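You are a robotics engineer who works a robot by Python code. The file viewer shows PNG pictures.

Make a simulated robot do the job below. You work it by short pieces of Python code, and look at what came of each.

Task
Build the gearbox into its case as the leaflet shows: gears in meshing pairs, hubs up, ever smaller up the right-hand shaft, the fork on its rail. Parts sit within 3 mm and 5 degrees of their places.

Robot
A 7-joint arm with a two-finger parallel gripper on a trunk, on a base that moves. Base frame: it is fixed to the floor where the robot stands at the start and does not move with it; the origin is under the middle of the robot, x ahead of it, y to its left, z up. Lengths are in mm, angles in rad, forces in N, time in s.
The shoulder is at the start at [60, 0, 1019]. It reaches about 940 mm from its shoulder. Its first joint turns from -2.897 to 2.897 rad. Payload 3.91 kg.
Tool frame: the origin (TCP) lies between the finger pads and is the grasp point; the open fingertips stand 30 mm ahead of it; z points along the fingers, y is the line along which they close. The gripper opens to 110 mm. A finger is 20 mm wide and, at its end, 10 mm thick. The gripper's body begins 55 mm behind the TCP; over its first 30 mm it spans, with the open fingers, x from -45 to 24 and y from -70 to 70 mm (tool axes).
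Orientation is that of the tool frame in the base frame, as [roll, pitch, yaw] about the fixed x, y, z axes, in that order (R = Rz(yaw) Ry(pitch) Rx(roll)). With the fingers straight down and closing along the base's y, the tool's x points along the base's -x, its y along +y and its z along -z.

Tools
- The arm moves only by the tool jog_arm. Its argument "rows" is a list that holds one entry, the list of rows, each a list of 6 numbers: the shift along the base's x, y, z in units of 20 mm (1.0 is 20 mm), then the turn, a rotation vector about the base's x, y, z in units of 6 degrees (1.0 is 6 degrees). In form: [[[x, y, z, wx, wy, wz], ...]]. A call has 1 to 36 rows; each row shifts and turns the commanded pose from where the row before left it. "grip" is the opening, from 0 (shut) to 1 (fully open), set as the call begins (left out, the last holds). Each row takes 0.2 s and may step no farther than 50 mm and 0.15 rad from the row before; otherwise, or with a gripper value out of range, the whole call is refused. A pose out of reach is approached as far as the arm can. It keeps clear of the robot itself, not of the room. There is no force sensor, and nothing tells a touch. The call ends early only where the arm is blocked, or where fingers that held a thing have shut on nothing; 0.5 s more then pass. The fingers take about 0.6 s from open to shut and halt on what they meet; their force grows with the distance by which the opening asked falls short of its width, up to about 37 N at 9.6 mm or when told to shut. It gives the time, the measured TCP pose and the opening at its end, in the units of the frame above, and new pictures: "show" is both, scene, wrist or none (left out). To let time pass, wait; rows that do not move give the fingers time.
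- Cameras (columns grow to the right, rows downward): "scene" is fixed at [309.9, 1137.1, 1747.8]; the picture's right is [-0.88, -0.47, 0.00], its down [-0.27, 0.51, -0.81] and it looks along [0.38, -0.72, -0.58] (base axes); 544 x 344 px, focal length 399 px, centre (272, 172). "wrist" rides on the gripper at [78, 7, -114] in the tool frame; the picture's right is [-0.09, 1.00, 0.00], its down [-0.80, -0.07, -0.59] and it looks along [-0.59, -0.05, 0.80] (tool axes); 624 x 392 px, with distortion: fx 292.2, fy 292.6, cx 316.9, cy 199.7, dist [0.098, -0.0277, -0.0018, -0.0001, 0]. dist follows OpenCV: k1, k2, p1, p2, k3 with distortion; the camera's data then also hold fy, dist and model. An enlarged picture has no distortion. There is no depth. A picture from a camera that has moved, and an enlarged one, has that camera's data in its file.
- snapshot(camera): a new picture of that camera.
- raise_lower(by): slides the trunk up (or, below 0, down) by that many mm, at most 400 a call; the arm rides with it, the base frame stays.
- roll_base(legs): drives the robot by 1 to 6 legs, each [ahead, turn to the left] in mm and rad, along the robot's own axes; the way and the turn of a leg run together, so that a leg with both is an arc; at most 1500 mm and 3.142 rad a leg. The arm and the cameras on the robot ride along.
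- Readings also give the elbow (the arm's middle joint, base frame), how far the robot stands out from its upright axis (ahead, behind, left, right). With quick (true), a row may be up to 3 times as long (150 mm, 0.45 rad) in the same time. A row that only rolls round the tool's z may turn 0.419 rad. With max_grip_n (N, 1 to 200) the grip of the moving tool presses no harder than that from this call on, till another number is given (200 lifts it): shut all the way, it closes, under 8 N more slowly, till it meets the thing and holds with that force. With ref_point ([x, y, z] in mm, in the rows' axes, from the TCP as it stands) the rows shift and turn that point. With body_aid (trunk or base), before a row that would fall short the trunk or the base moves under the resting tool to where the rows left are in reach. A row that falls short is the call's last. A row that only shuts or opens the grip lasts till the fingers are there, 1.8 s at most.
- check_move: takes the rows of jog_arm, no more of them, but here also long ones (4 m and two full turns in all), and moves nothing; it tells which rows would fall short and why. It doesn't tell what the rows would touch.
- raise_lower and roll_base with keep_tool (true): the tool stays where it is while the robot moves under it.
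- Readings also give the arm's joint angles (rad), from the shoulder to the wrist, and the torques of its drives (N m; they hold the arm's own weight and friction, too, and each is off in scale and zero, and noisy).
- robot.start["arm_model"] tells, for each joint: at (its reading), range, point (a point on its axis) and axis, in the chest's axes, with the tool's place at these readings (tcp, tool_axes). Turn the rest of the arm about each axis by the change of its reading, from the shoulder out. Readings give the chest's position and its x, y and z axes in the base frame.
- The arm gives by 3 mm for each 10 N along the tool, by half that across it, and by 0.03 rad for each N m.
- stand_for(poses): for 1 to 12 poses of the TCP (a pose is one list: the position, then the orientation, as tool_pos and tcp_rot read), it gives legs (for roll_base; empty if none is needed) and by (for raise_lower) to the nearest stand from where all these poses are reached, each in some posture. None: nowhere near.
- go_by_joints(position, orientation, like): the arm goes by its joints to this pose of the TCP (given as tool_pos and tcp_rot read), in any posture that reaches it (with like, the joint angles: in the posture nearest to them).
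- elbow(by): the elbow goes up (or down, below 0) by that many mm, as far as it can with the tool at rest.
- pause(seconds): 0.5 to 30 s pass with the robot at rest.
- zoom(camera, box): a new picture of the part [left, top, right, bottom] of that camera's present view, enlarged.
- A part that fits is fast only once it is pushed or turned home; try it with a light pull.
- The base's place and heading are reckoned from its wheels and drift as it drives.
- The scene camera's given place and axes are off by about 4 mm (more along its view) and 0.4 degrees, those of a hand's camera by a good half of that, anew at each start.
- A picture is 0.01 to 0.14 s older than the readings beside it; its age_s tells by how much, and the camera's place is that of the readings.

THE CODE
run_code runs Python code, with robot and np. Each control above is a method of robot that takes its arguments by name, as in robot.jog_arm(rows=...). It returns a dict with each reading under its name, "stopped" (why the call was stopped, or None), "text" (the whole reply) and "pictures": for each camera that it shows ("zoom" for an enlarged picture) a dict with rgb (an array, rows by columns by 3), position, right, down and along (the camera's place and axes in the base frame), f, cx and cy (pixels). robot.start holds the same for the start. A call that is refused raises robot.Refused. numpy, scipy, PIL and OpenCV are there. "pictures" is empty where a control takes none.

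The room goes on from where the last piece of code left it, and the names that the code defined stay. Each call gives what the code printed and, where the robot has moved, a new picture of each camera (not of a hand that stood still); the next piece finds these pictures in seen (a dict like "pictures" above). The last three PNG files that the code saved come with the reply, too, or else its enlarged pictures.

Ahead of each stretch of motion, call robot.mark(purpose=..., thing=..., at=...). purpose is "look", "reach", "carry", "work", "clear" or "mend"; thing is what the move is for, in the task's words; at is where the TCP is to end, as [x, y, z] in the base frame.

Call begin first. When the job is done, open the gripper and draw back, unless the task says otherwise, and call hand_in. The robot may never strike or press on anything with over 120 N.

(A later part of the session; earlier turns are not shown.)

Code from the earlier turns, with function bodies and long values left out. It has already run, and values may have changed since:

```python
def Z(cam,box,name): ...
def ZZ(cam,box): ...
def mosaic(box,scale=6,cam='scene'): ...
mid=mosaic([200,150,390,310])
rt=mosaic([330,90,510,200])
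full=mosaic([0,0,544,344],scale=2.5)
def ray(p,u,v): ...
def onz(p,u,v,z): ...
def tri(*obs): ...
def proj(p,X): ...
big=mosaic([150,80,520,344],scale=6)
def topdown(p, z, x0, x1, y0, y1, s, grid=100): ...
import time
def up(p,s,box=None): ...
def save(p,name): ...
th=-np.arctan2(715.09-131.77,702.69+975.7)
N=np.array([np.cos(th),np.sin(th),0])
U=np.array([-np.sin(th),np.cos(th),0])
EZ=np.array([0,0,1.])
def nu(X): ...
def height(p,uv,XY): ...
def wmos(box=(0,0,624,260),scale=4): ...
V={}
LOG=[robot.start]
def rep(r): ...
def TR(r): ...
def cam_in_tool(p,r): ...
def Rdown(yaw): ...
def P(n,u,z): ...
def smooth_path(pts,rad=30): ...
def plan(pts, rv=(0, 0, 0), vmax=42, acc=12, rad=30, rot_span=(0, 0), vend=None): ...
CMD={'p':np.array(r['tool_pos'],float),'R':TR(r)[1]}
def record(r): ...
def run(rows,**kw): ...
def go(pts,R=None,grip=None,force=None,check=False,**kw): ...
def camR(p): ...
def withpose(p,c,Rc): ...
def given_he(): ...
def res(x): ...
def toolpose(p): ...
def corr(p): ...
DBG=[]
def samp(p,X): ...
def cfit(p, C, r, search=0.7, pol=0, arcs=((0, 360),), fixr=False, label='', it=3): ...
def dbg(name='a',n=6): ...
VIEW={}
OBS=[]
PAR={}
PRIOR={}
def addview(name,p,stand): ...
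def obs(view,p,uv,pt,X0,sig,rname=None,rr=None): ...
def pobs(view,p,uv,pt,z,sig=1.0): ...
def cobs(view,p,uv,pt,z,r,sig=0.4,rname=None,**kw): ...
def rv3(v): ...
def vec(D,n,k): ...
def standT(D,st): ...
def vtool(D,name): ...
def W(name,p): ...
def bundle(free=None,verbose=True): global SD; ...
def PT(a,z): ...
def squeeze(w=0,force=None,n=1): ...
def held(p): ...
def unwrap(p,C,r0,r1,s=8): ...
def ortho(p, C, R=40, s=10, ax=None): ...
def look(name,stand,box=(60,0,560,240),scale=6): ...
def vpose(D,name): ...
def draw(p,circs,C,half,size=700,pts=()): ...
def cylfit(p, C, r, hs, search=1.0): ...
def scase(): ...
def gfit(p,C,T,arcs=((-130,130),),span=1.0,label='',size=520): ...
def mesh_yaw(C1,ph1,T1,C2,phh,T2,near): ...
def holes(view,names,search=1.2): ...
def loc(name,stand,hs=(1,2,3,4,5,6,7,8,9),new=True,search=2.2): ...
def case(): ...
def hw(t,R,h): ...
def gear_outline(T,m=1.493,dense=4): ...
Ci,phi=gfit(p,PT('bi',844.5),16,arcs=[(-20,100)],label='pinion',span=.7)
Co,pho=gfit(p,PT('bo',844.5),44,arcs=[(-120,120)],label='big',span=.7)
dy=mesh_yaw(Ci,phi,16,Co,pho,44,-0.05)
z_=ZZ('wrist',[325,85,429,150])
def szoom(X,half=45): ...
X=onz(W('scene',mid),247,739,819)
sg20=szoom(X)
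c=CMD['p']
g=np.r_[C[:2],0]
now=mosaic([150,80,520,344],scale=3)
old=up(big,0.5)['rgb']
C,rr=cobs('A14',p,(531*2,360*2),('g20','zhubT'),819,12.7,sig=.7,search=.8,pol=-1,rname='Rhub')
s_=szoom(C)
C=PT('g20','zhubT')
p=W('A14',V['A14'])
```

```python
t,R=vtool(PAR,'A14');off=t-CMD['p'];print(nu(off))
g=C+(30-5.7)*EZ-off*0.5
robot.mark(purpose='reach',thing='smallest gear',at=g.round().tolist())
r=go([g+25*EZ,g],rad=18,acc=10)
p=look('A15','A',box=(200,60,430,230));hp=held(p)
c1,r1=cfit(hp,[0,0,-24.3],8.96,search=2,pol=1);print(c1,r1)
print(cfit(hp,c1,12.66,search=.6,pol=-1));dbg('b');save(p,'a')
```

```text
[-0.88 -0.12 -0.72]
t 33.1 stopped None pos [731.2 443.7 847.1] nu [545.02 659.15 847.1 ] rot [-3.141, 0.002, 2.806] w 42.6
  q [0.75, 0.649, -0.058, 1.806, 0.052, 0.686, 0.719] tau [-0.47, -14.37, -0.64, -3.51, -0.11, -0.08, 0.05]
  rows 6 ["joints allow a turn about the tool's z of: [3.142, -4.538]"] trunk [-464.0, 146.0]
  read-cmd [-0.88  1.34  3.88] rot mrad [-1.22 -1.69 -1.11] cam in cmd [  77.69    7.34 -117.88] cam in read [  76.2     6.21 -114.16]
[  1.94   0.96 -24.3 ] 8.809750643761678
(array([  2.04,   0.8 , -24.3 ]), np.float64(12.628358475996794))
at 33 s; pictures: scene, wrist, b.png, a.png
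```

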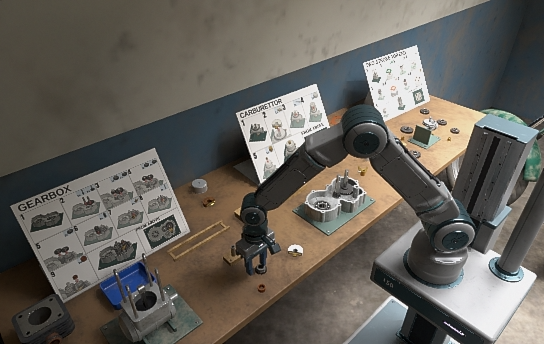

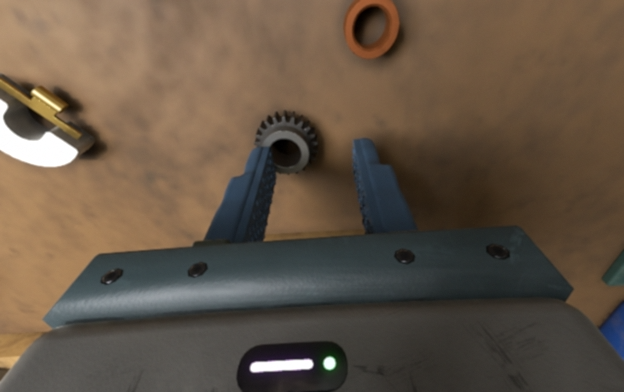

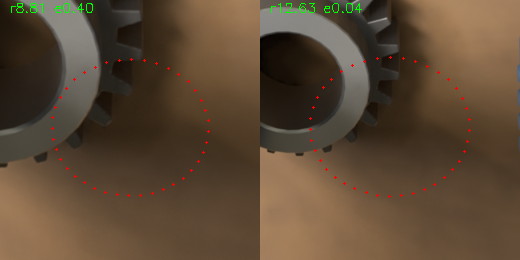

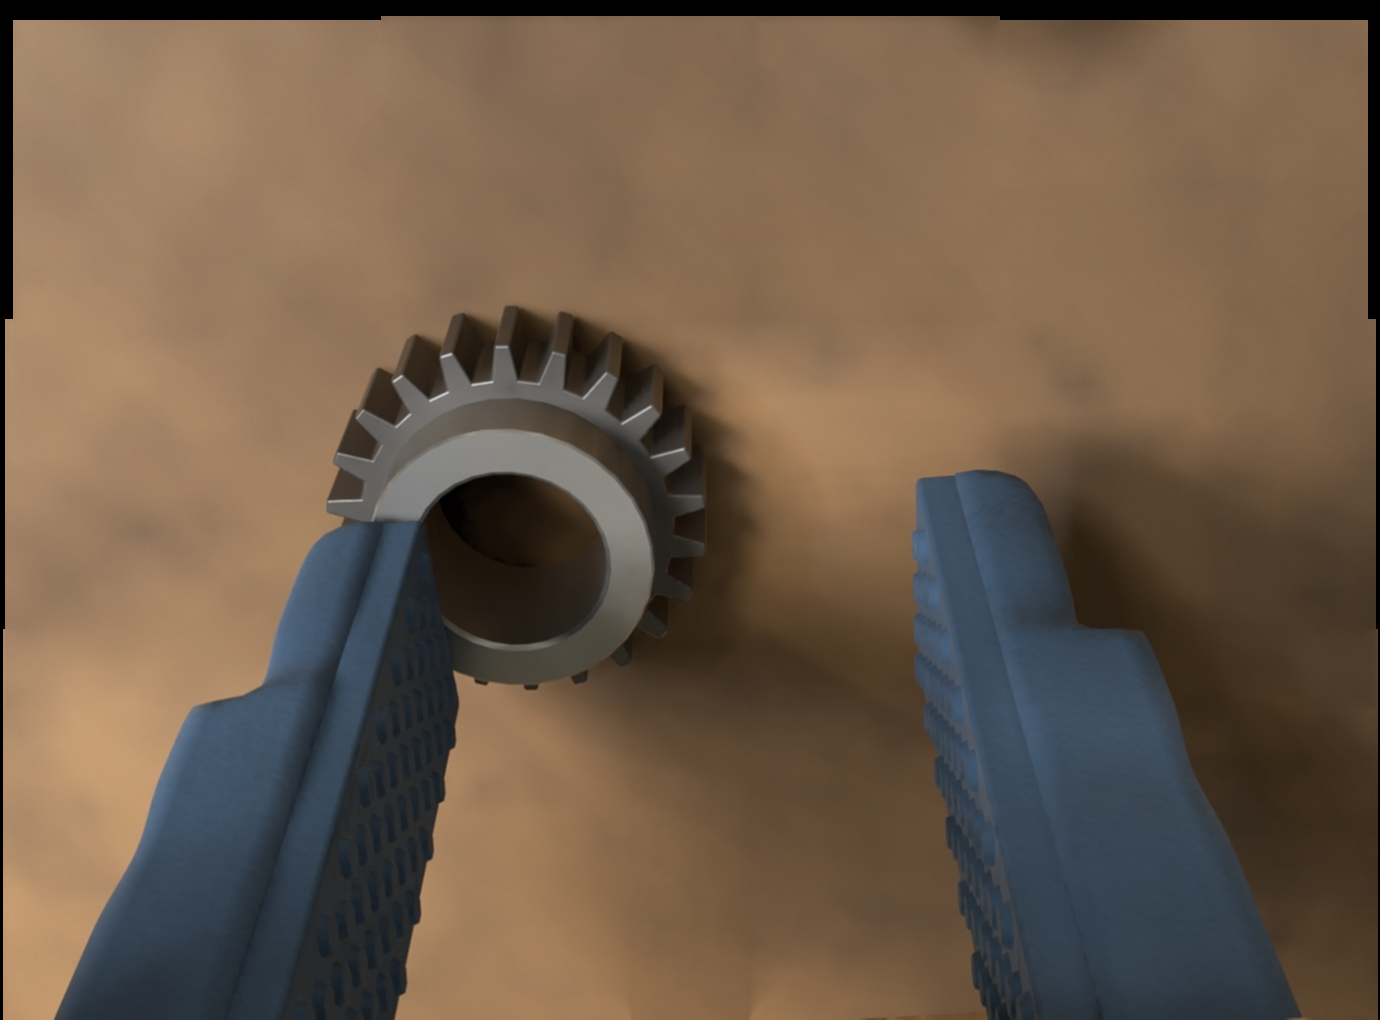

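```python
OBS[:]=[o for o in OBS if o[1][0]!='g20.x']
c1,r1=cfit(hp,onz(hp,516,558,-30),8.96,search=.8,pol=1,arcs=[(-200,60)]);print(c1,r1)
print(cfit(hp,c1,12.66,search=.6,pol=-1,arcs=[(-200,60)]));DBG.clear()
t,R=vtool(PAR,'A15');C=hw(t,R,c1);print(nu(C),nu(t))
s_=szoom(C)
g=CMD['p']+N*c1[0]+U*c1[1];g[2]=t[2]
robot.mark(purpose='mend',thing='smallest gear',at=(g-6*EZ).round().tolist())
c=CMD['p']
r=go([c+13*EZ,g+10*EZ,g+4*EZ],rad=4,acc=6)
p=look('A16','A',box=(200,60,430,230));hp=held(p)
c1,r1=cfit(hp,[0,0,-34],8.96,search=2,pol=1);print(c1,r1)
print(cfit(hp,c1,12.66,search=.6,pol=-1));dbg('b');save(up(p,.5),'a')
```

```text
[ -4.91 -14.9  -30.  ] 8.800139858956625
(array([ -4.65, -14.96, -30.  ]), np.float64(13.056401954085485))
[541.36 643.47 817.08] [546.22 658.38 847.08]
t 34.4 stopped None pos [723.8 431.3 852.1] nu [542.1  645.01 852.1 ] rot [-3.139, 0.0, 2.806] w 42.7
  q [0.763, 0.616, -0.061, 1.855, 0.054, 0.672, 0.702] tau [-0.11, -17.71, -0.02, -4.77, 0.0, 0.04, -0.02]
  rows 5 ["joints allow a turn about the tool's z of: [3.142, -4.538]"] trunk [-464.0, 146.0]
  read-cmd [1.25 1.4  1.02] rot mrad [-2.45  0.85 -1.1 ] cam in cmd [  76.88    8.12 -114.62] cam in read [  77.6     6.   -113.62]
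[ -1.09  -0.34 -34.  ] 8.744701049387103
(array([ -0.86,  -0.34, -34.  ]), np.float64(12.970250580995074))
at 34 s; pictures: scene, wrist, b.png, a.png
```

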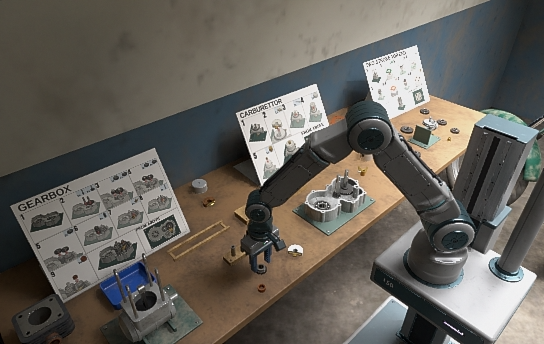

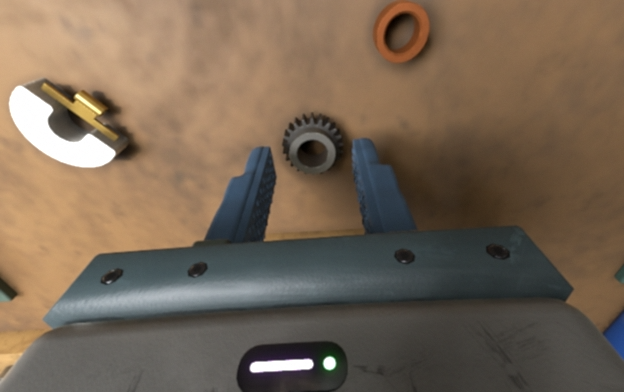

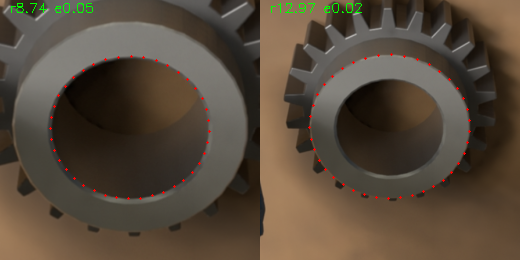

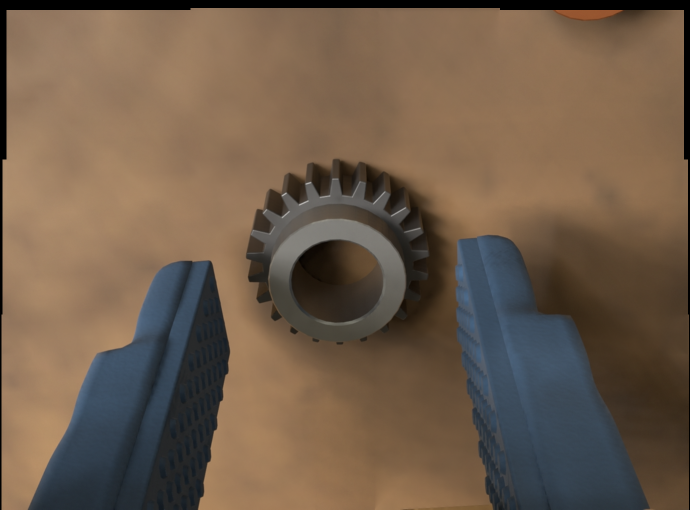

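```python
g=CMD['p']+P(-0.6,-0.3,-10.4)
robot.mark(purpose='reach',thing='smallest gear',at=g.round().tolist())
r=go([g],acc=8)
r=squeeze()
def hubfit(name,z0=-24.4,search=1.5,T=None):
    hp=held(V[name]);c1,r1=cfit(hp,[0,0,z0],8.8,search=search,pol=1)
    c2,r2=cfit(hp,c1,12.7,search=.5,pol=0)
    print('held bore',c1,round(r1,2),'hub',c2,round(r2,2))
    if T:
        C,ph=gfit(hp,c1-7*EZ,T,arcs=[(-65,65)] if T<30 else [(-80,80)],span=.4,label='held',size=260);return c1,c2,ph
    return c1,c2
p=look('A17','A',box=(200,60,430,230));hubfit('A17',T=22);dbg('b');save(p,'a')
```

```text
t 35.5 stopped None pos [722.6 431.3 841. ] nu [540.96 644.62 841.  ] rot [-3.139, 0.002, 2.806] w 42.7
  q [0.761, 0.634, -0.059, 1.861, 0.056, 0.648, 0.702] tau [0.07, -18.39, -0.12, -4.46, 0.13, -0.04, -0.04]
  rows 3 ["joints allow a turn about the tool's z of: [3.142, -4.538]"] trunk [-464.0, 146.0]
  read-cmd [0.71 1.49 0.32] rot mrad [-3.11 -1.04 -1.11] cam in cmd [  77.13    8.44 -114.52] cam in read [  77.09    6.41 -114.37]
t 36.4 stopped None pos [722.8 431.3 841.4] nu [541.15 644.68 841.4 ] rot [-3.139, 0.002, 2.806] w 24.7
  q [0.761, 0.634, -0.061, 1.861, 0.056, 0.649, 0.702] tau [-0.05, -18.21, -0.04, -4.85, 0.0, 0.01, -0.01]
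  rows 1 ["joints allow a turn about the tool's z of: [3.142, -4.538]"] trunk [-464.0, 146.0]
  read-cmd [0.91 1.49 0.72] rot mrad [-3.11 -1.04 -1.11] cam in cmd [  77.04    8.47 -114.92] cam in read [  77.19    6.38 -114.37]
held bore [  0.5   -0.08 -24.4 ] 8.78 hub [  0.7   -0.01 -24.4 ] 13.02
held T 22 C [  0.69  -0.07 -31.4 ] phase deg 11.8 m 1.5045
at 36 s; pictures: scene, wrist, b.png, a.png
```

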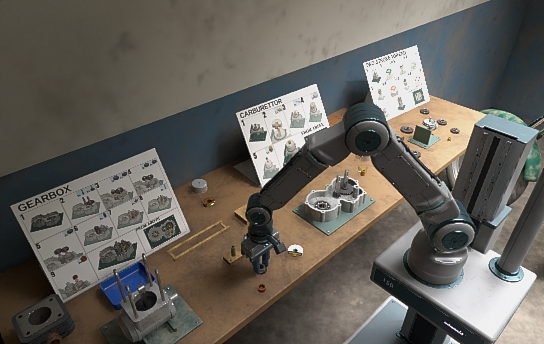

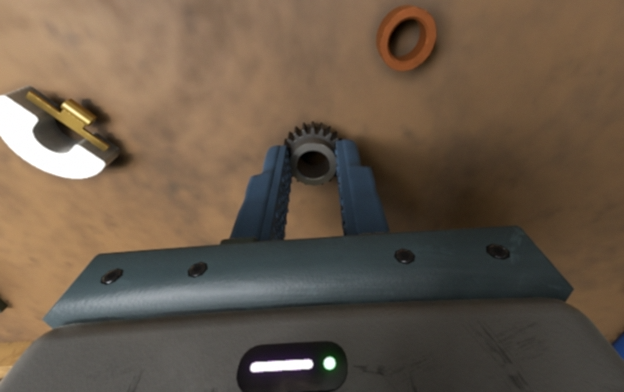

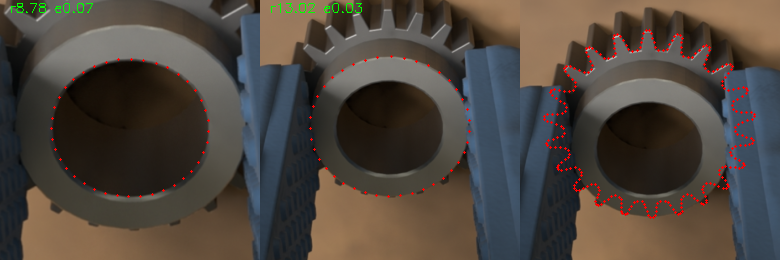

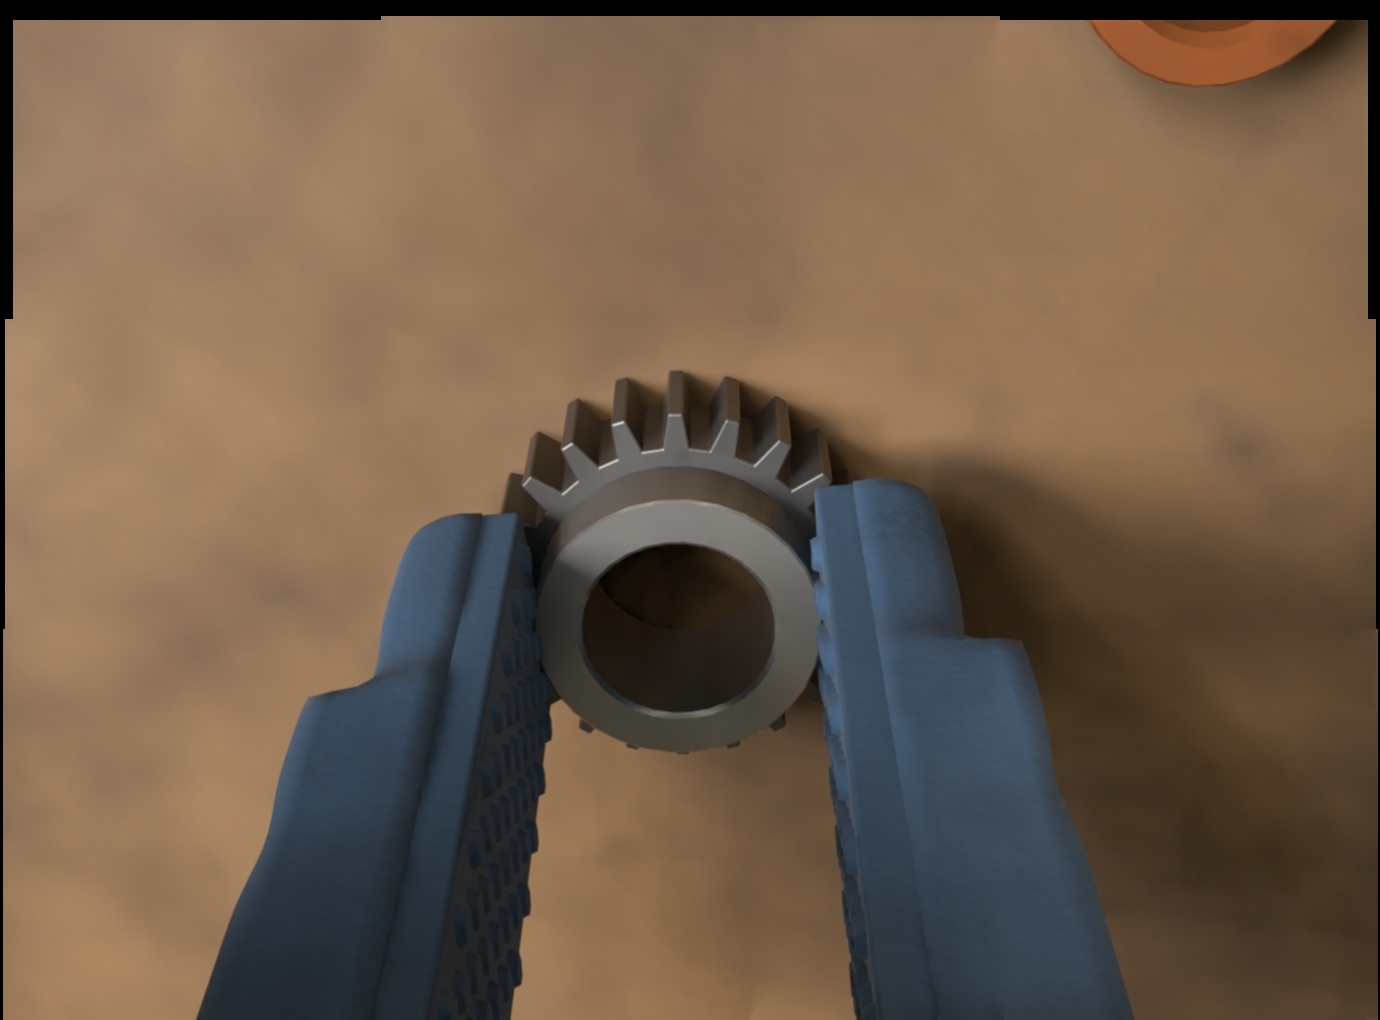

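```python
V['sp17']=wmos((350,0,470,90));V['sp17'].update({k:V['A17'][k] for k in('position','right','down','along')})
bundle(verbose=False);case()
ZT=PAR['zring']+90
robot.mark(purpose='carry',thing='smallest gear',at=PT('bi',892).round().tolist())
c=CMD['p'];g=PT('bi',ZT+41.4+4)-P(0.6+0.6,0.8,0)
r=go([np.r_[c[:2],g[2]-30],g+35*EZ,g],rad=[80,30],acc=10)
t,R=loc('A18','A');c1,c2,ph=hubfit('A18',T=22);DBG.clear()
def hoverview(name,k,c1,rt_,ztop=None):
    t,R=vtool(PAR,name);ztop=ztop or PAR['zring']+90;p=W(name,V[name]);H=hw(t,R,c1);s_=szoom(H)
    cir=[(H,13),(H,8.8),(H-7*EZ,rt_),(H-17*EZ,rt_),(PT(k,ztop-25),7.4)]
    print('hub-shaft',nu(H-PT(k,ztop)))
    print('shaft in scene',cylfit(s_,PT(k,ztop-18),7.4,np.linspace(-4,4,9),1.5)[:2],'wrist',cylfit(p,PT(k,ztop-45),8,np.linspace(-4,4,9),1.5)[:2])
    save(np.hstack([draw(p,cir,H-10*EZ,36,750),draw(s_,cir,H-15*EZ,45,750)]),'a');return s_
s_=hoverview('A18','bi',(c1+c2)/2,17.8)
```

```text
cost 130.3 dof 202 bad []
bi [587.22 228.77 834.19]
bo [586.29 183.87 834.19]
bd [537.11 222.7  834.32]
bb [536.32 184.66 878.58]
t 40.3 stopped None pos [629.6  23.6 970.7] nu [586.96 228.98 970.7 ] rot [-3.139, 0.002, 2.806] w 24.7
  q [1.45, 0.262, -0.335, 2.044, 0.112, 0.852, -0.293] tau [-0.36, -13.27, -0.65, -5.89, -0.05, 0.09, 0.08]
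  rows 17 ["joints allow a turn about the tool's z of: [4.189, -2.967]"] trunk [-464.0, 146.0]
  read-cmd [1.22 0.65 1.11] rot mrad [-3.11 -1.04 -1.11] cam in cmd [  76.37    7.81 -114.51] cam in read [  77.1     6.42 -113.57]
cost 130.7 dof 418 bad []
cost 130.8 dof 418 bad []
A18 [1, 2, 3, 6, 7, 9] tool [587.11 228.5  969.8 ] axis [ 0.61 -1.54] tool-cmd [1.09 0.53 0.2 ] d [-0.02 -0.09 -0.16  0.11 -0.27 -0.65]
held bore [  0.88  -0.06 -24.4 ] 9.13 hub [  0.7   -0.03 -24.4 ] 12.98
held T 22 C [  0.67  -0.08 -31.4 ] phase deg 11.82 m 1.4955
hub-shaft [ 0.69 -0.36 21.21]
shaft in scene (np.float64(-0.38336999790429527), np.float64(7.02765908426402)) wrist (np.float64(0.2023644582383035), np.float64(8.29746586750575))
at 40 s; pictures: scene, wrist, a.png
```

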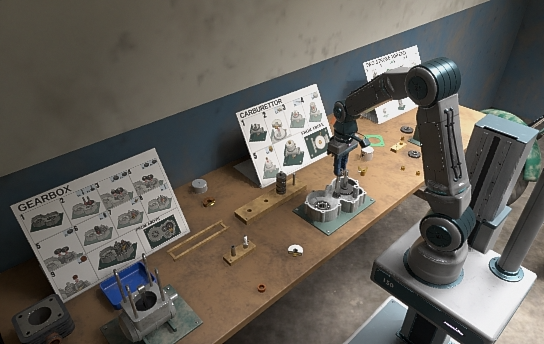

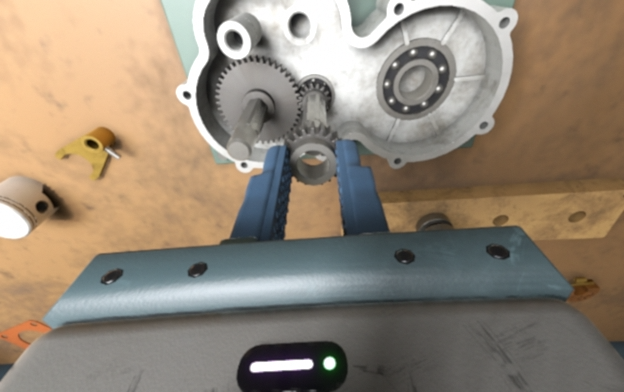

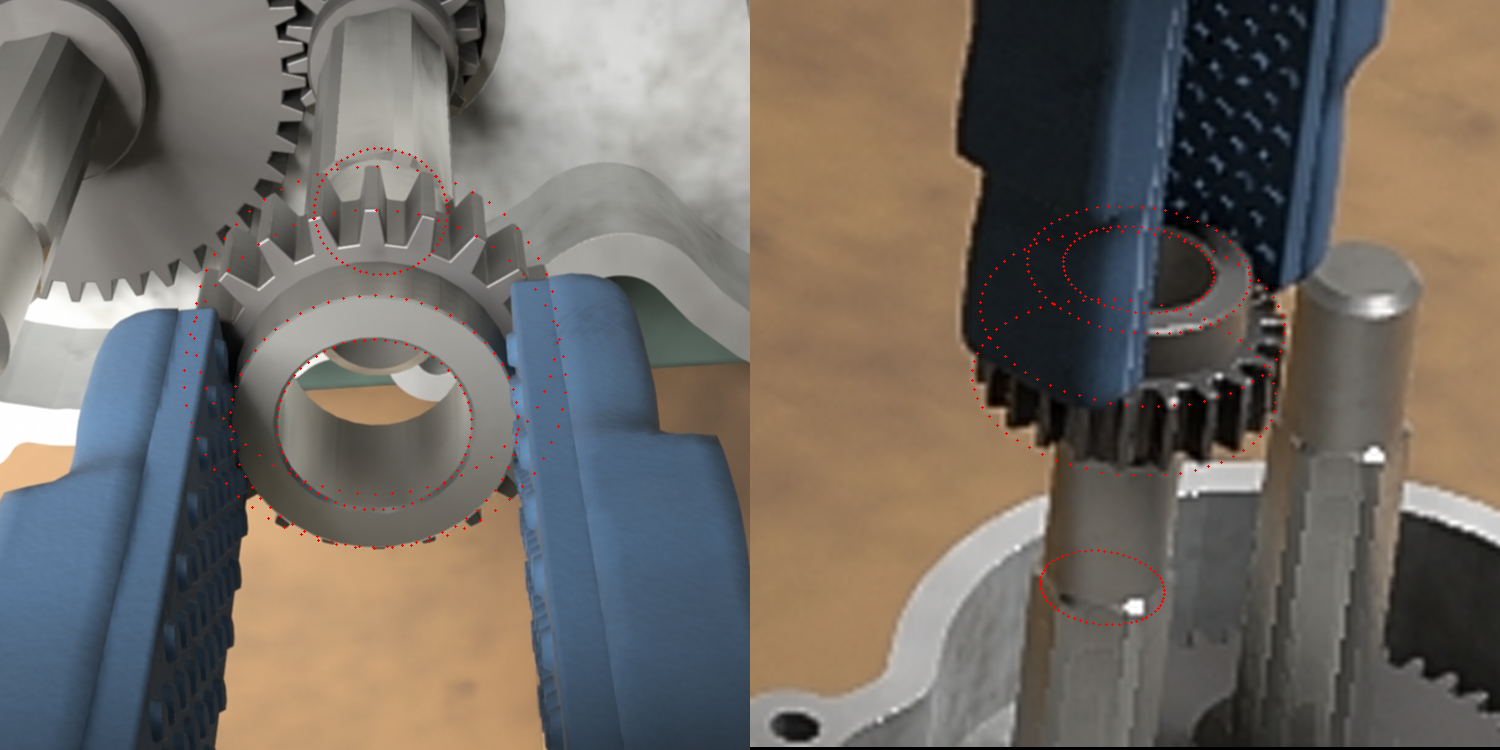

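```python
def slide(d,total,first=36):
    c=CMD['p']+d
    if total>first+12:
        r=go([c-2.5*EZ,c-first*EZ],rad=2,acc=5,vmax=11)
        if r['stopped'] or r['tool_pos'][2]-CMD['p'][2]>2.6:print('RESISTANCE');return False
        r=go([c-total*EZ],acc=5,vmax=13)
    else:r=go([c-2.5*EZ,c-total*EZ],rad=2,acc=4,vmax=9)
    return True
ok=slide(P(-0.5,0.35,0),77.2+1.2)
t,R=loc('A19','A');c1,c2,ph=hubfit('A19',T=22);DBG.clear();print('hub top',nu(hw(t,R,c2)))
save(np.hstack([draw(W('A19',V['A19']),[],PT('bi',870),45,750),draw(scase(),[],PT('bi',875),55,750)]),'a')
```

```text
t 41.9 stopped None pos [628.9  24.9 934.5] nu [585.87 229.98 934.5 ] rot [-3.139, 0.002, 2.806] w 24.7
  q [1.459, 0.321, -0.326, 2.087, 0.147, 0.752, -0.321] tau [-0.99, -13.53, -1.0, -5.35, -0.07, 0.22, 0.06]
  rows 6 ["joints allow a turn about the tool's z of: [4.189, -3.316]"] trunk [-464.0, 146.0]
  read-cmd [0.88 1.45 0.91] rot mrad [-3.11 -1.04 -1.11] cam in cmd [  76.66    9.72 -114.21] cam in read [  76.8     7.68 -113.47]
t 43.4 stopped None pos [627.6  23.6 892.8] nu [585.07 228.32 892.8 ] rot [-3.139, 0.002, 2.806] w 24.7
  q [1.482, 0.403, -0.304, 2.121, 0.195, 0.641, -0.363] tau [-0.26, -13.81, -0.43, -4.12, 0.07, 0.48, -0.07]
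  rows 6 ["joints allow a turn about the tool's z of: [4.189, -3.491]"] trunk [-464.0, 146.0]
  read-cmd [-0.42  0.15  1.61] rot mrad [-3.11 -1.04 -1.11] cam in cmd [  77.27    7.5  -114.91] cam in read [  76.6     7.12 -113.47]
cost 136.7 dof 432 bad []
cost 136.7 dof 432 bad []
A19 [1, 3, 6, 9] tool [586.16 229.22 891.8 ] axis [ 1.65 -2.74] tool-cmd [0.65 0.9  0.61] d [ 0.51  0.64 -0.29 -1.04  0.9   1.45]
held bore [  0.73  -0.25 -24.4 ] 8.91 hub [  0.66  -0.02 -24.4 ] 12.95
held T 22 C [  0.67  -0.1  -31.4 ] phase deg 11.72 m 1.4955
hub top [586.86 229.13 867.4 ]
at 43 s; pictures: scene, wrist, a.png
```

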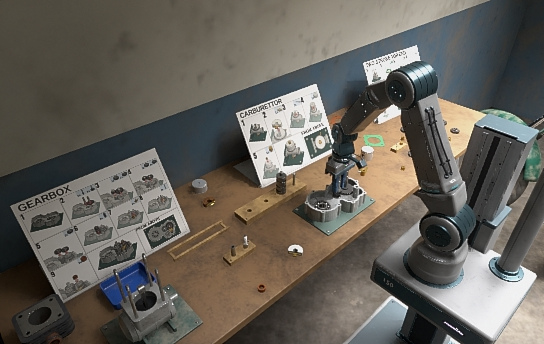

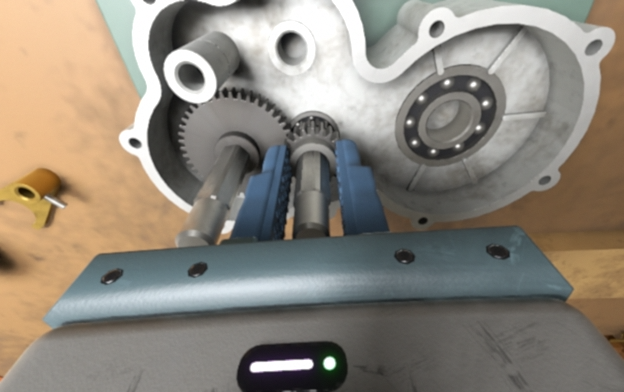

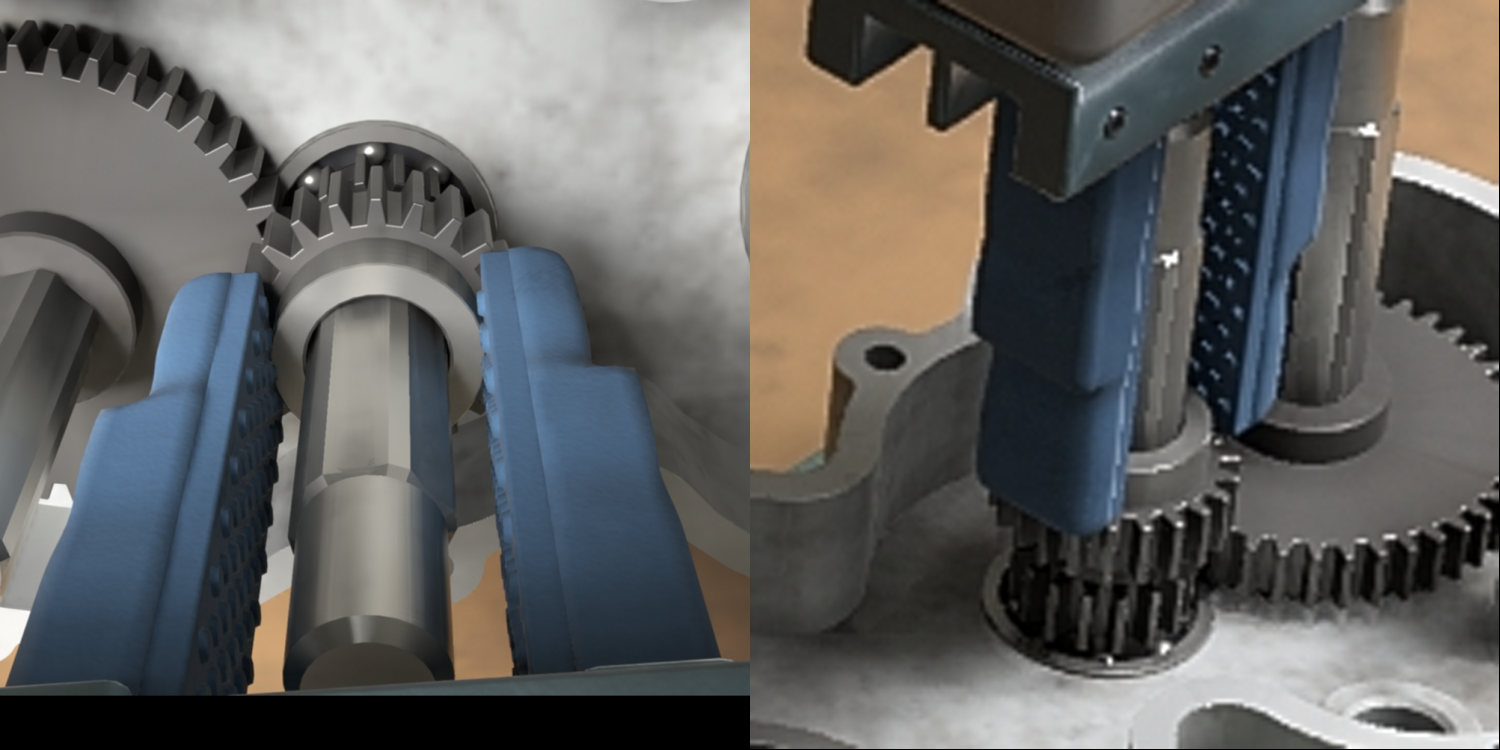

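```python
p=W('scene',rt);G={}
ims=[]
for k,uv in dict(a=(464,228),b=(509,372),c=(751,232),d=(674,184),e=(571,118)).items():
    X=onz(p,*uv,818);s_=szoom(X);C,rr=cfit(s_,X,12.9,search=1.2,pol=-1);G[k]=C
    print(k,nu(C),rr,'tip radius',[round(float(cylfit(s_,C-12*EZ,r0,np.linspace(-3,3,5),2)[1]),1) for r0 in [dict(a=29.5,b=26.5,c=20.5,d=23.5,e=23.5)[k]]])
    ims.append(draw(s_,[],C-8*EZ,42,320))
DBG.clear();save(np.hstack(ims),'a')
print('wheel',nu(onz(W('scene',full),1200,528,0)),'leg',nu(onz(W('scene',full),1118,590,0)))
b=onz(p,590,330,808);print('plate',nu(b),height(p,(611,243),b));b2=onz(p,497,292,808);print(nu(b2))
print('carb plate corners',[nu(onz(p,*uv,807)) for uv in [(466,302),(577,350),(668,290)]])
print('robot',nu(np.array(LOG[-1]['chest position'])),LOG[-1]['robot x, y, heading'])
save(up(ZZ('scene',[392,100,392+72,100+45.5]),2.5),'b')
```

```text
a [ 683.61 -426.58  818.  ] 13.105868602345556 tip radius [29.3]
b [ 551.43 -264.16  818.  ] 13.92368189237427 tip radius [25.6]
c [ 523.27 -586.25  818.  ] 14.244469376969553 tip radius [20.7]
d [ 604.95 -618.33  818.  ] 12.020045446210988 tip radius [22.8]
e [ 722.16 -660.8   818.  ] 12.780842910739443 tip radius [23.3]
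wheel [  418.22 -1197.79     0.  ] leg [ 459.7 -821.6    0. ]
plate [ 546.39 -375.72  808.  ] [ 394.45 -534.2   881.66]
[ 622.89 -375.13  808.  ]
carb plate corners [array([ 632.19, -346.48,  807.  ]), array([ 539.71, -344.69,  807.  ]), array([ 534.77, -474.17,  807.  ])]
robot [ 174.63  245.96 1020.2 ] [244.7, 173.7, 1.22]
at 43 s; pictures: a.png, b.png
```

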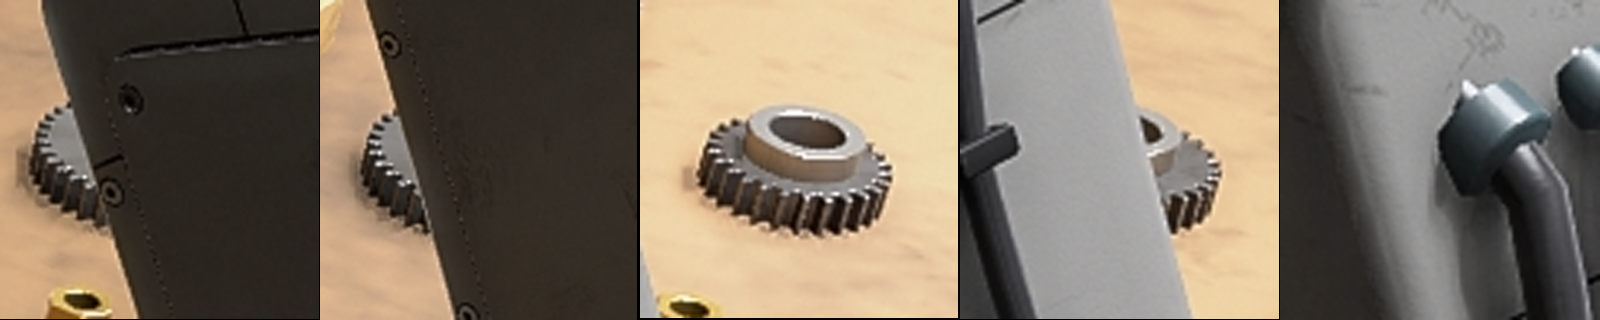

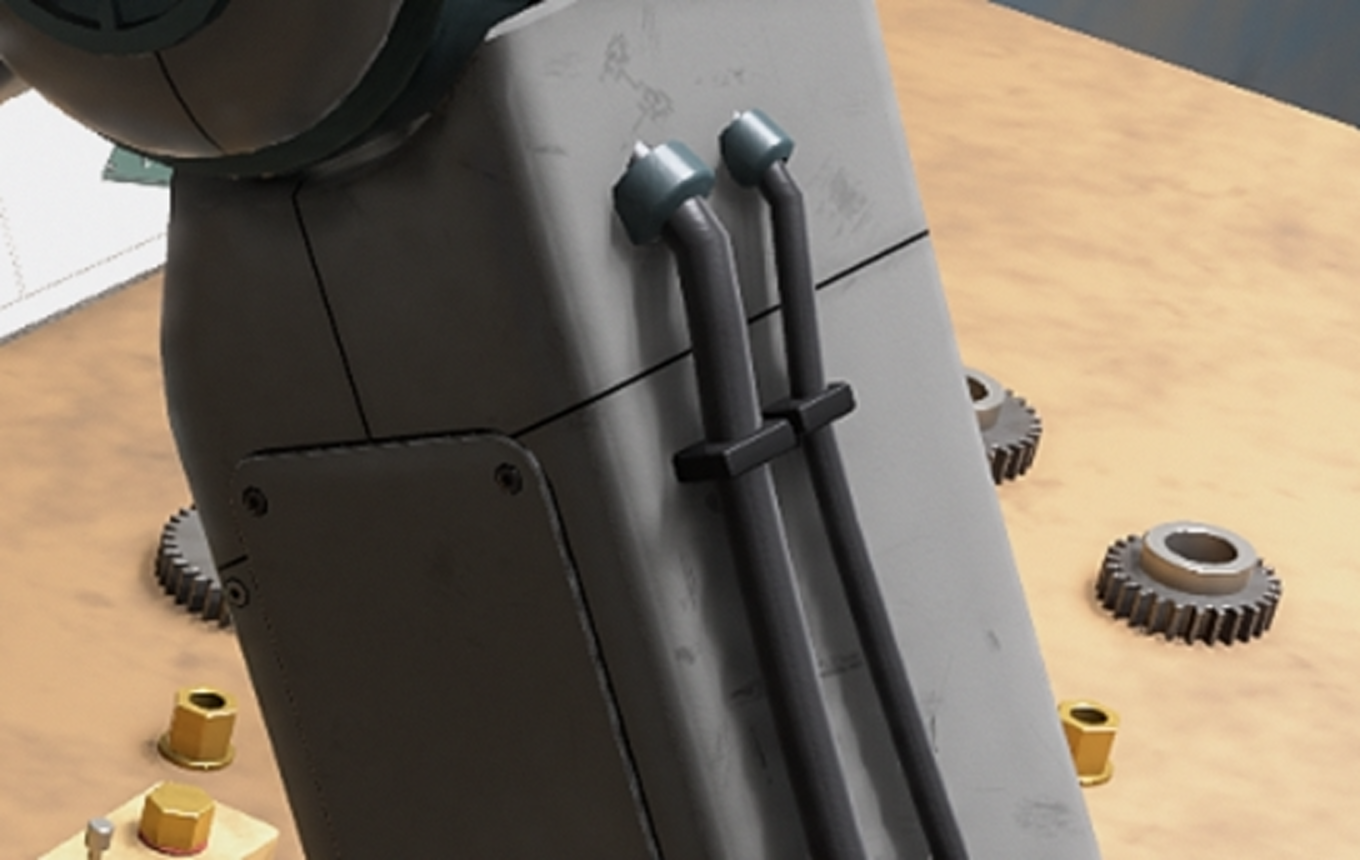

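```python
for k,uv in dict(a=(464,228),b=(509,372),c=(751,232),d=(674,184),e=(571,118)).items():G[k]=onz(W('scene',rt),*uv,818)
robot.mark(purpose='clear',thing='smallest gear',at=PT('bi',985).round().tolist())
r=squeeze(32)
r=go([CMD['p']+95*EZ],acc=14)
t,R=loc('A20','A');p=W('A20',V['A20'])
C22,ph22=gfit(p,PT('bi',860.5),22,arcs=[(-110,110)],span=.7,label='g22')
print('tops',nu(cfit(p,PT('bi',ZT),5.87,search=.8)[0]),nu(cfit(p,PT('bo',ZT),5.87,search=.8)[0]));DBG[:]=DBG[:1];dbg('b')
robot.mark(purpose='reach',thing='largest loose gear',at=(G['a']+24*EZ).round().tolist())
def roll(d):
    r0=LOG[-1];r=robot.roll_base(legs=[[d,0]]);rep(r);print(r['text'])
    return r
ch0=np.mean([l['chest position'] for l in LOG[1:]],0);hd0=np.mean([np.arctan2(l['chest axes'][0][1],l['chest axes'][0][0]) for l in LOG[1:]]);print(ch0,hd0,np.std([l['chest position'] for l in LOG[1:]],0))
rA=LOG[-1];cmdA=dict(CMD)
r=roll(-555)
```

```text
t 44.0 stopped None pos [628.5  24.9 891.4] nu [585.49 229.85 891.4 ] rot [-3.139, 0.002, 2.806] w 31.7
  q [1.48, 0.401, -0.304, 2.124, 0.194, 0.639, -0.361] tau [0.13, -13.32, -0.93, -4.94, 0.02, 0.1, -0.01]
  rows 1 ["joints allow a turn about the tool's z of: [4.189, -3.491]"] trunk [-464.0, 146.0]
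  read-cmd [0.48 1.45 0.21] rot mrad [-3.11 -1.04 -1.11] cam in cmd [  78.26    8.85 -113.61] cam in read [  78.02    6.94 -113.57]
t 45.6 stopped None pos [628.6  25.2 988.5] nu [585.49 230.16 988.5 ] rot [-3.139, 0.004, 2.806] w 31.7
  q [1.422, 0.234, -0.361, 2.026, 0.103, 0.895, -0.281] tau [-0.3, -11.14, -1.15, -6.27, 0.04, 0.08, 0.0]
  rows 6 ["joints allow a turn about the tool's z of: [4.189, -2.793]"] trunk [-464.0, 146.0]
  read-cmd [0.58 1.75 2.31] rot mrad [-3.76 -2.93 -1.11] cam in cmd [  76.15    9.16 -114.61] cam in read [  75.68    6.94 -112.62]
cost 148.1 dof 450 bad []
cost 148.2 dof 450 bad []
A20 [1, 2, 6, 7, 8, 9] tool [586.78 229.3  986.97] axis [ 3.24 -1.51] tool-cmd [1.26 0.99 0.78] d [-0.83 -1.01  0.05 -1.65  1.4  -1.31]
g22 T 22 C [629.44  23.61 860.5 ] phase deg 8.93 m 1.492
tops [587.39 228.61 924.19] [586.38 183.45 924.19]
[ 246.39  175.47 1019.23] 1.2212621840476479 [0.46 0.4  0.66]
t 48.6 stopped None pos [ 442.8 -490.1  987.3] nu [ 579.15 -317.57  987.3 ] rot [-3.139, 0.003, 2.812] w 31.7
  q [1.424, 0.234, -0.36, 2.026, 0.105, 0.895, -0.283] tau [-0.84, -11.9, -0.24, -5.71, -0.03, 0.07, 0.02]
clock: 48.6
tool_pos: [442.8, -490.1, 987.3]
tcp_rot: [-3.139, 0.003, 2.812]
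width: 31.7
joint angles: [1.424, 0.234, -0.36, 2.026, 0.105, 0.895, -0.283]
joint torques: [-0.84, -11.9, -0.24, -5.71, -0.03, 0.07, 0.02]
elbow: [193.9, -322.1, 1379.4]
trunk travel left (down, up): [-465.0, 145.0]
robot x, y, heading: [60.6, -340.8, 1.229]
stands out: [258.0, 258.0, 258.0, 465.0]
chest position: [58.2, -341.3, 1019.6]
chest axes: [[0.3356, 0.942, 0.0006], [-0.942, 0.3356, 0.0001], [-0.0002, -0.0006, 1.0]]
at 49 s; pictures: scene, wrist, b.png
```

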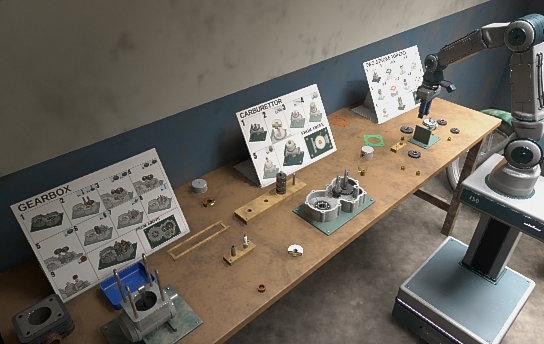

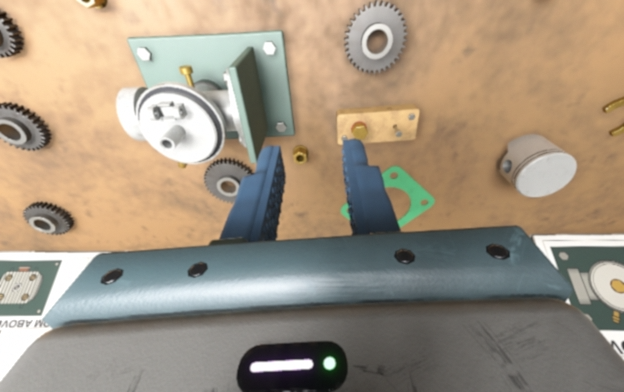

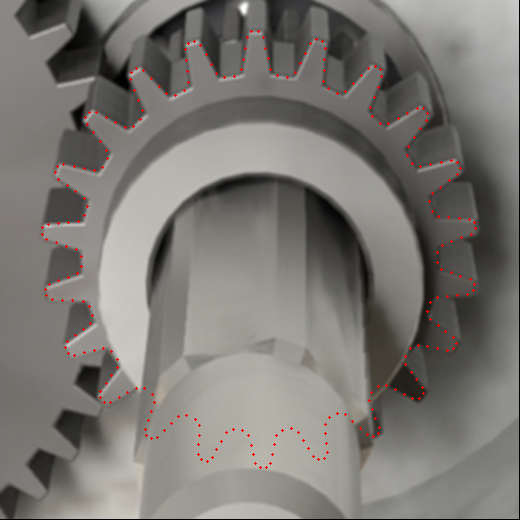

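```python
CMD['p']=np.array(r['tool_pos'])-P(0.3,1.2,1.2);CMD['R']=Rdown(th+0.007);record(r)
p=look('B0','B',box=(0,0,624,250));q=up(p,0.45);save(q,'a')
SB=W('scene',mosaic([380,95,480,175]));save(up(SB,2),'b')
```

```text
read-cmd [0.68 1.04 1.2 ] rot mrad [-3.42 -2.   -2.11] cam in cmd [  77.27    8.53 -114.2 ] cam in read [  77.26    6.88 -113.25]
at 49 s; pictures: a.png, b.png
```

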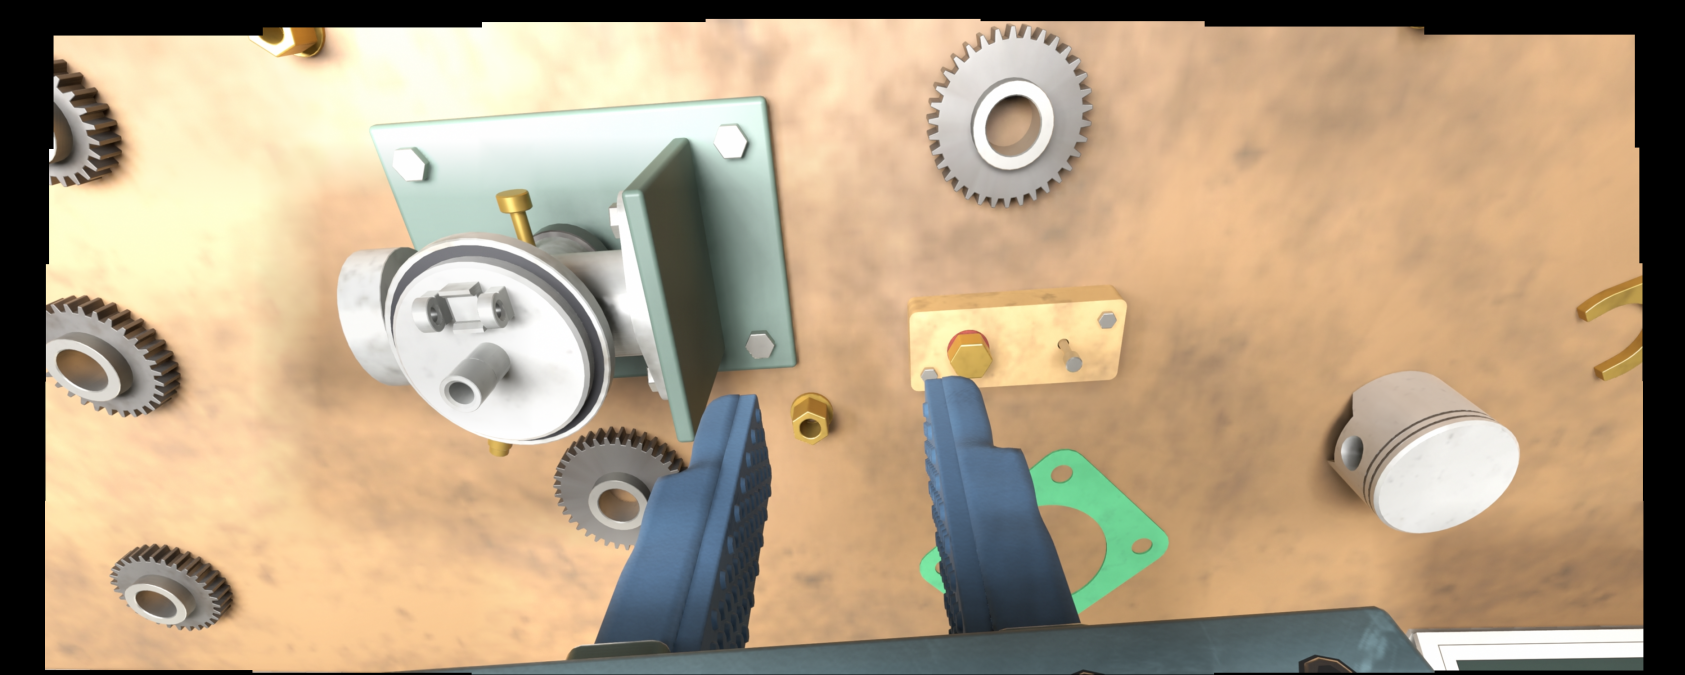

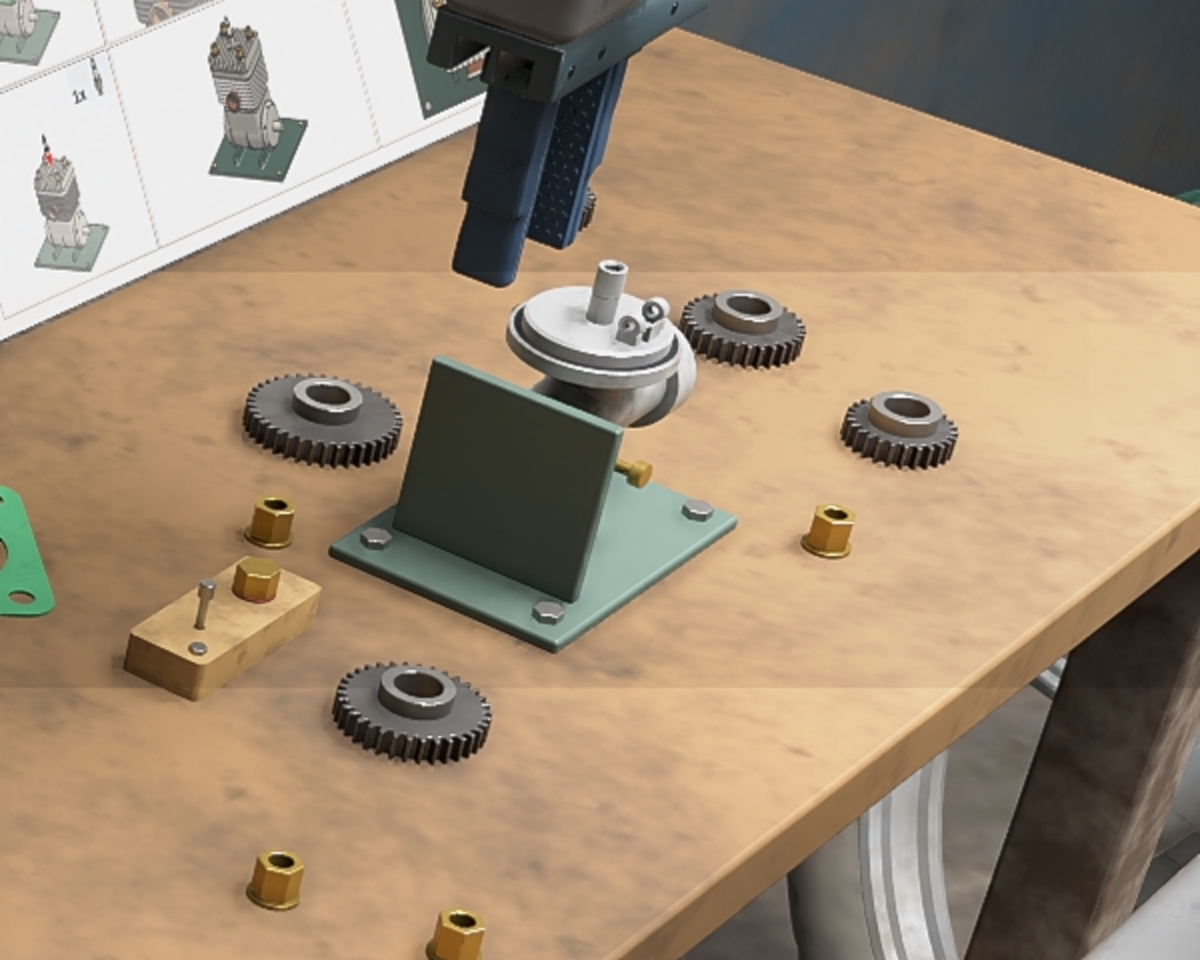

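```python
# keep the bundle small: drop repeated case views
def dropviews(names):
    OBS[:]=[o for o in OBS if o[0] not in names]
    for n in names:
        if n in VIEW:OLD[n]=VIEW.pop(n)
OLD={};dropviews(['A6','A7','A8','A9','A12','A13','A14','A15','A16','A17'])
k=1/0.45;p=W('B0',V['B0']);SB2=up(SB,2)
PRIOR['zhubT']=(817.6,0.6)
for nm,uv,arcs in [('g35',(1013,125),[(0,360)]),('g38',(618,505),[(-200,40)]),('g30d',(81,370),[(-60,200)]),('g30e',(155,604),[(0,360)])]:
    print(nm,cobs('B0',p,np.array(uv)*k,(nm,'zhubT'),817.6,12.8,sig=1,search=1,pol=-1,arcs=arcs))
for nm,uv in [('g35',(418,686)),('g38',(328,396)),('g30d',(749,305)),('g25',(906,408))]:pobs('scene',SB2,uv,(nm,'zhubT'),817.6,1.2)
pobs('scene',rt,(571,118),('g30e','zhubT'),817.6,1)
for nm,z,zz,a,b in [('cb1','zcb',811,(730,142),(548,610)),('cb2','zcb',811,(408,165),(698,509)),('cb3','zcb',811,(759,346),(376,537)),('cstub','zcst',920,(460,391),(613,266)),('nutb','znut',816,(810,428),(275,504))]:
    pobs('B0',q,a,(nm,z),zz,1);pobs('scene',SB2,b,(nm,z),zz,1.3)
dbg('a');t0=time.time();bundle();print(time.time()-t0)
for nm in['g38','g35','g25','g30d','g30e']:print(nm,nu(PT(nm,'zhubT')))
print(nu(PT('cstub','zcst')));p=W('B0',V['B0'])
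print([nu(tri((up(p,.45),*a),(W('scene',SB2),*b))[0]) for a,b in [((633,192),(618,430)),((684,438),(440,359))]])
save(np.hstack([ortho(p,PT(nm,810.6),34,6) for nm in['g38','g35','g30d','g30e']]),'b')
```

```text
g35 (array([ 433.55, -427.74,  817.6 ]), np.float64(12.804294349863122))
g38 (array([ 505.5 , -627.54,  817.6 ]), np.float64(12.935295239135018))
g30d (array([ 368.82, -779.82,  817.6 ]), np.float64(12.873090523533236))
g30e (array([ 463.59, -860.18,  817.6 ]), np.float64(12.925152097627006))
cost 123.5 dof 204 bad []
he [ 0.82  2.11  0.41 -1.41 -1.82  3.36] +- [0.28 0.19 0.42 0.92 1.11 1.15]
scene [ 2.12 -2.59 -3.25 -0.07  2.28 -1.93]
A18 [ 0.12 -0.01 -0.19  0.22 -0.6  -0.38]
A19 [ 0.6   0.65 -0.29 -0.65  0.42  1.72]
A20 [-0.68 -0.91  0.01 -1.61  1.07 -1.04]
B0 [ 0.   -0.    0.07 -0.58  0.49 -0.01]
stand B [ 0.84 -1.79  0.09 -0.43  0.28  0.51]
stand S [ -2.53  -5.37   0.01  -0.13   0.08 -17.87]
{'ztop': (914.33, 0.56), 'zdtop': (913.83, 0.58), 'zrail': (876.09, 0.92), 'zrhub': (840.67, 0.73), 'zrb': (824.52, 0.67), 'zrim': (858.23, 0.53), 'zpb': (812.07, 0.67), 'zhubT': (817.49, 0.56), 'znut': (815.97, 0.77), 'zcb': (810.15, 0.73), 'Rtop': (5.93, 0.04), 'zseat': (834.37, 0.78), 'zboss': (878.62, 0.61), 'Rboss': (9.86, 0.05), 'zring': (834.22, 0.63), 'Rring': (10.12, 0.06), 'zcst': (917.27, 1.05)}
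0.9951555728912354
g38 [ 685.42 -428.75  817.49]
g35 [ 551.51 -263.36  817.49]
g25 [ 523.31 -584.42  817.49]
g30d [ 606.35 -618.51  817.49]
g30e [ 722.71 -663.45  817.49]
[ 583.1  -417.66  917.27]
[array([ 547.83, -372.15,  880.91]), array([ 620.93, -374.84,  880.16])]
at 49 s; pictures: a.png, b.png
```

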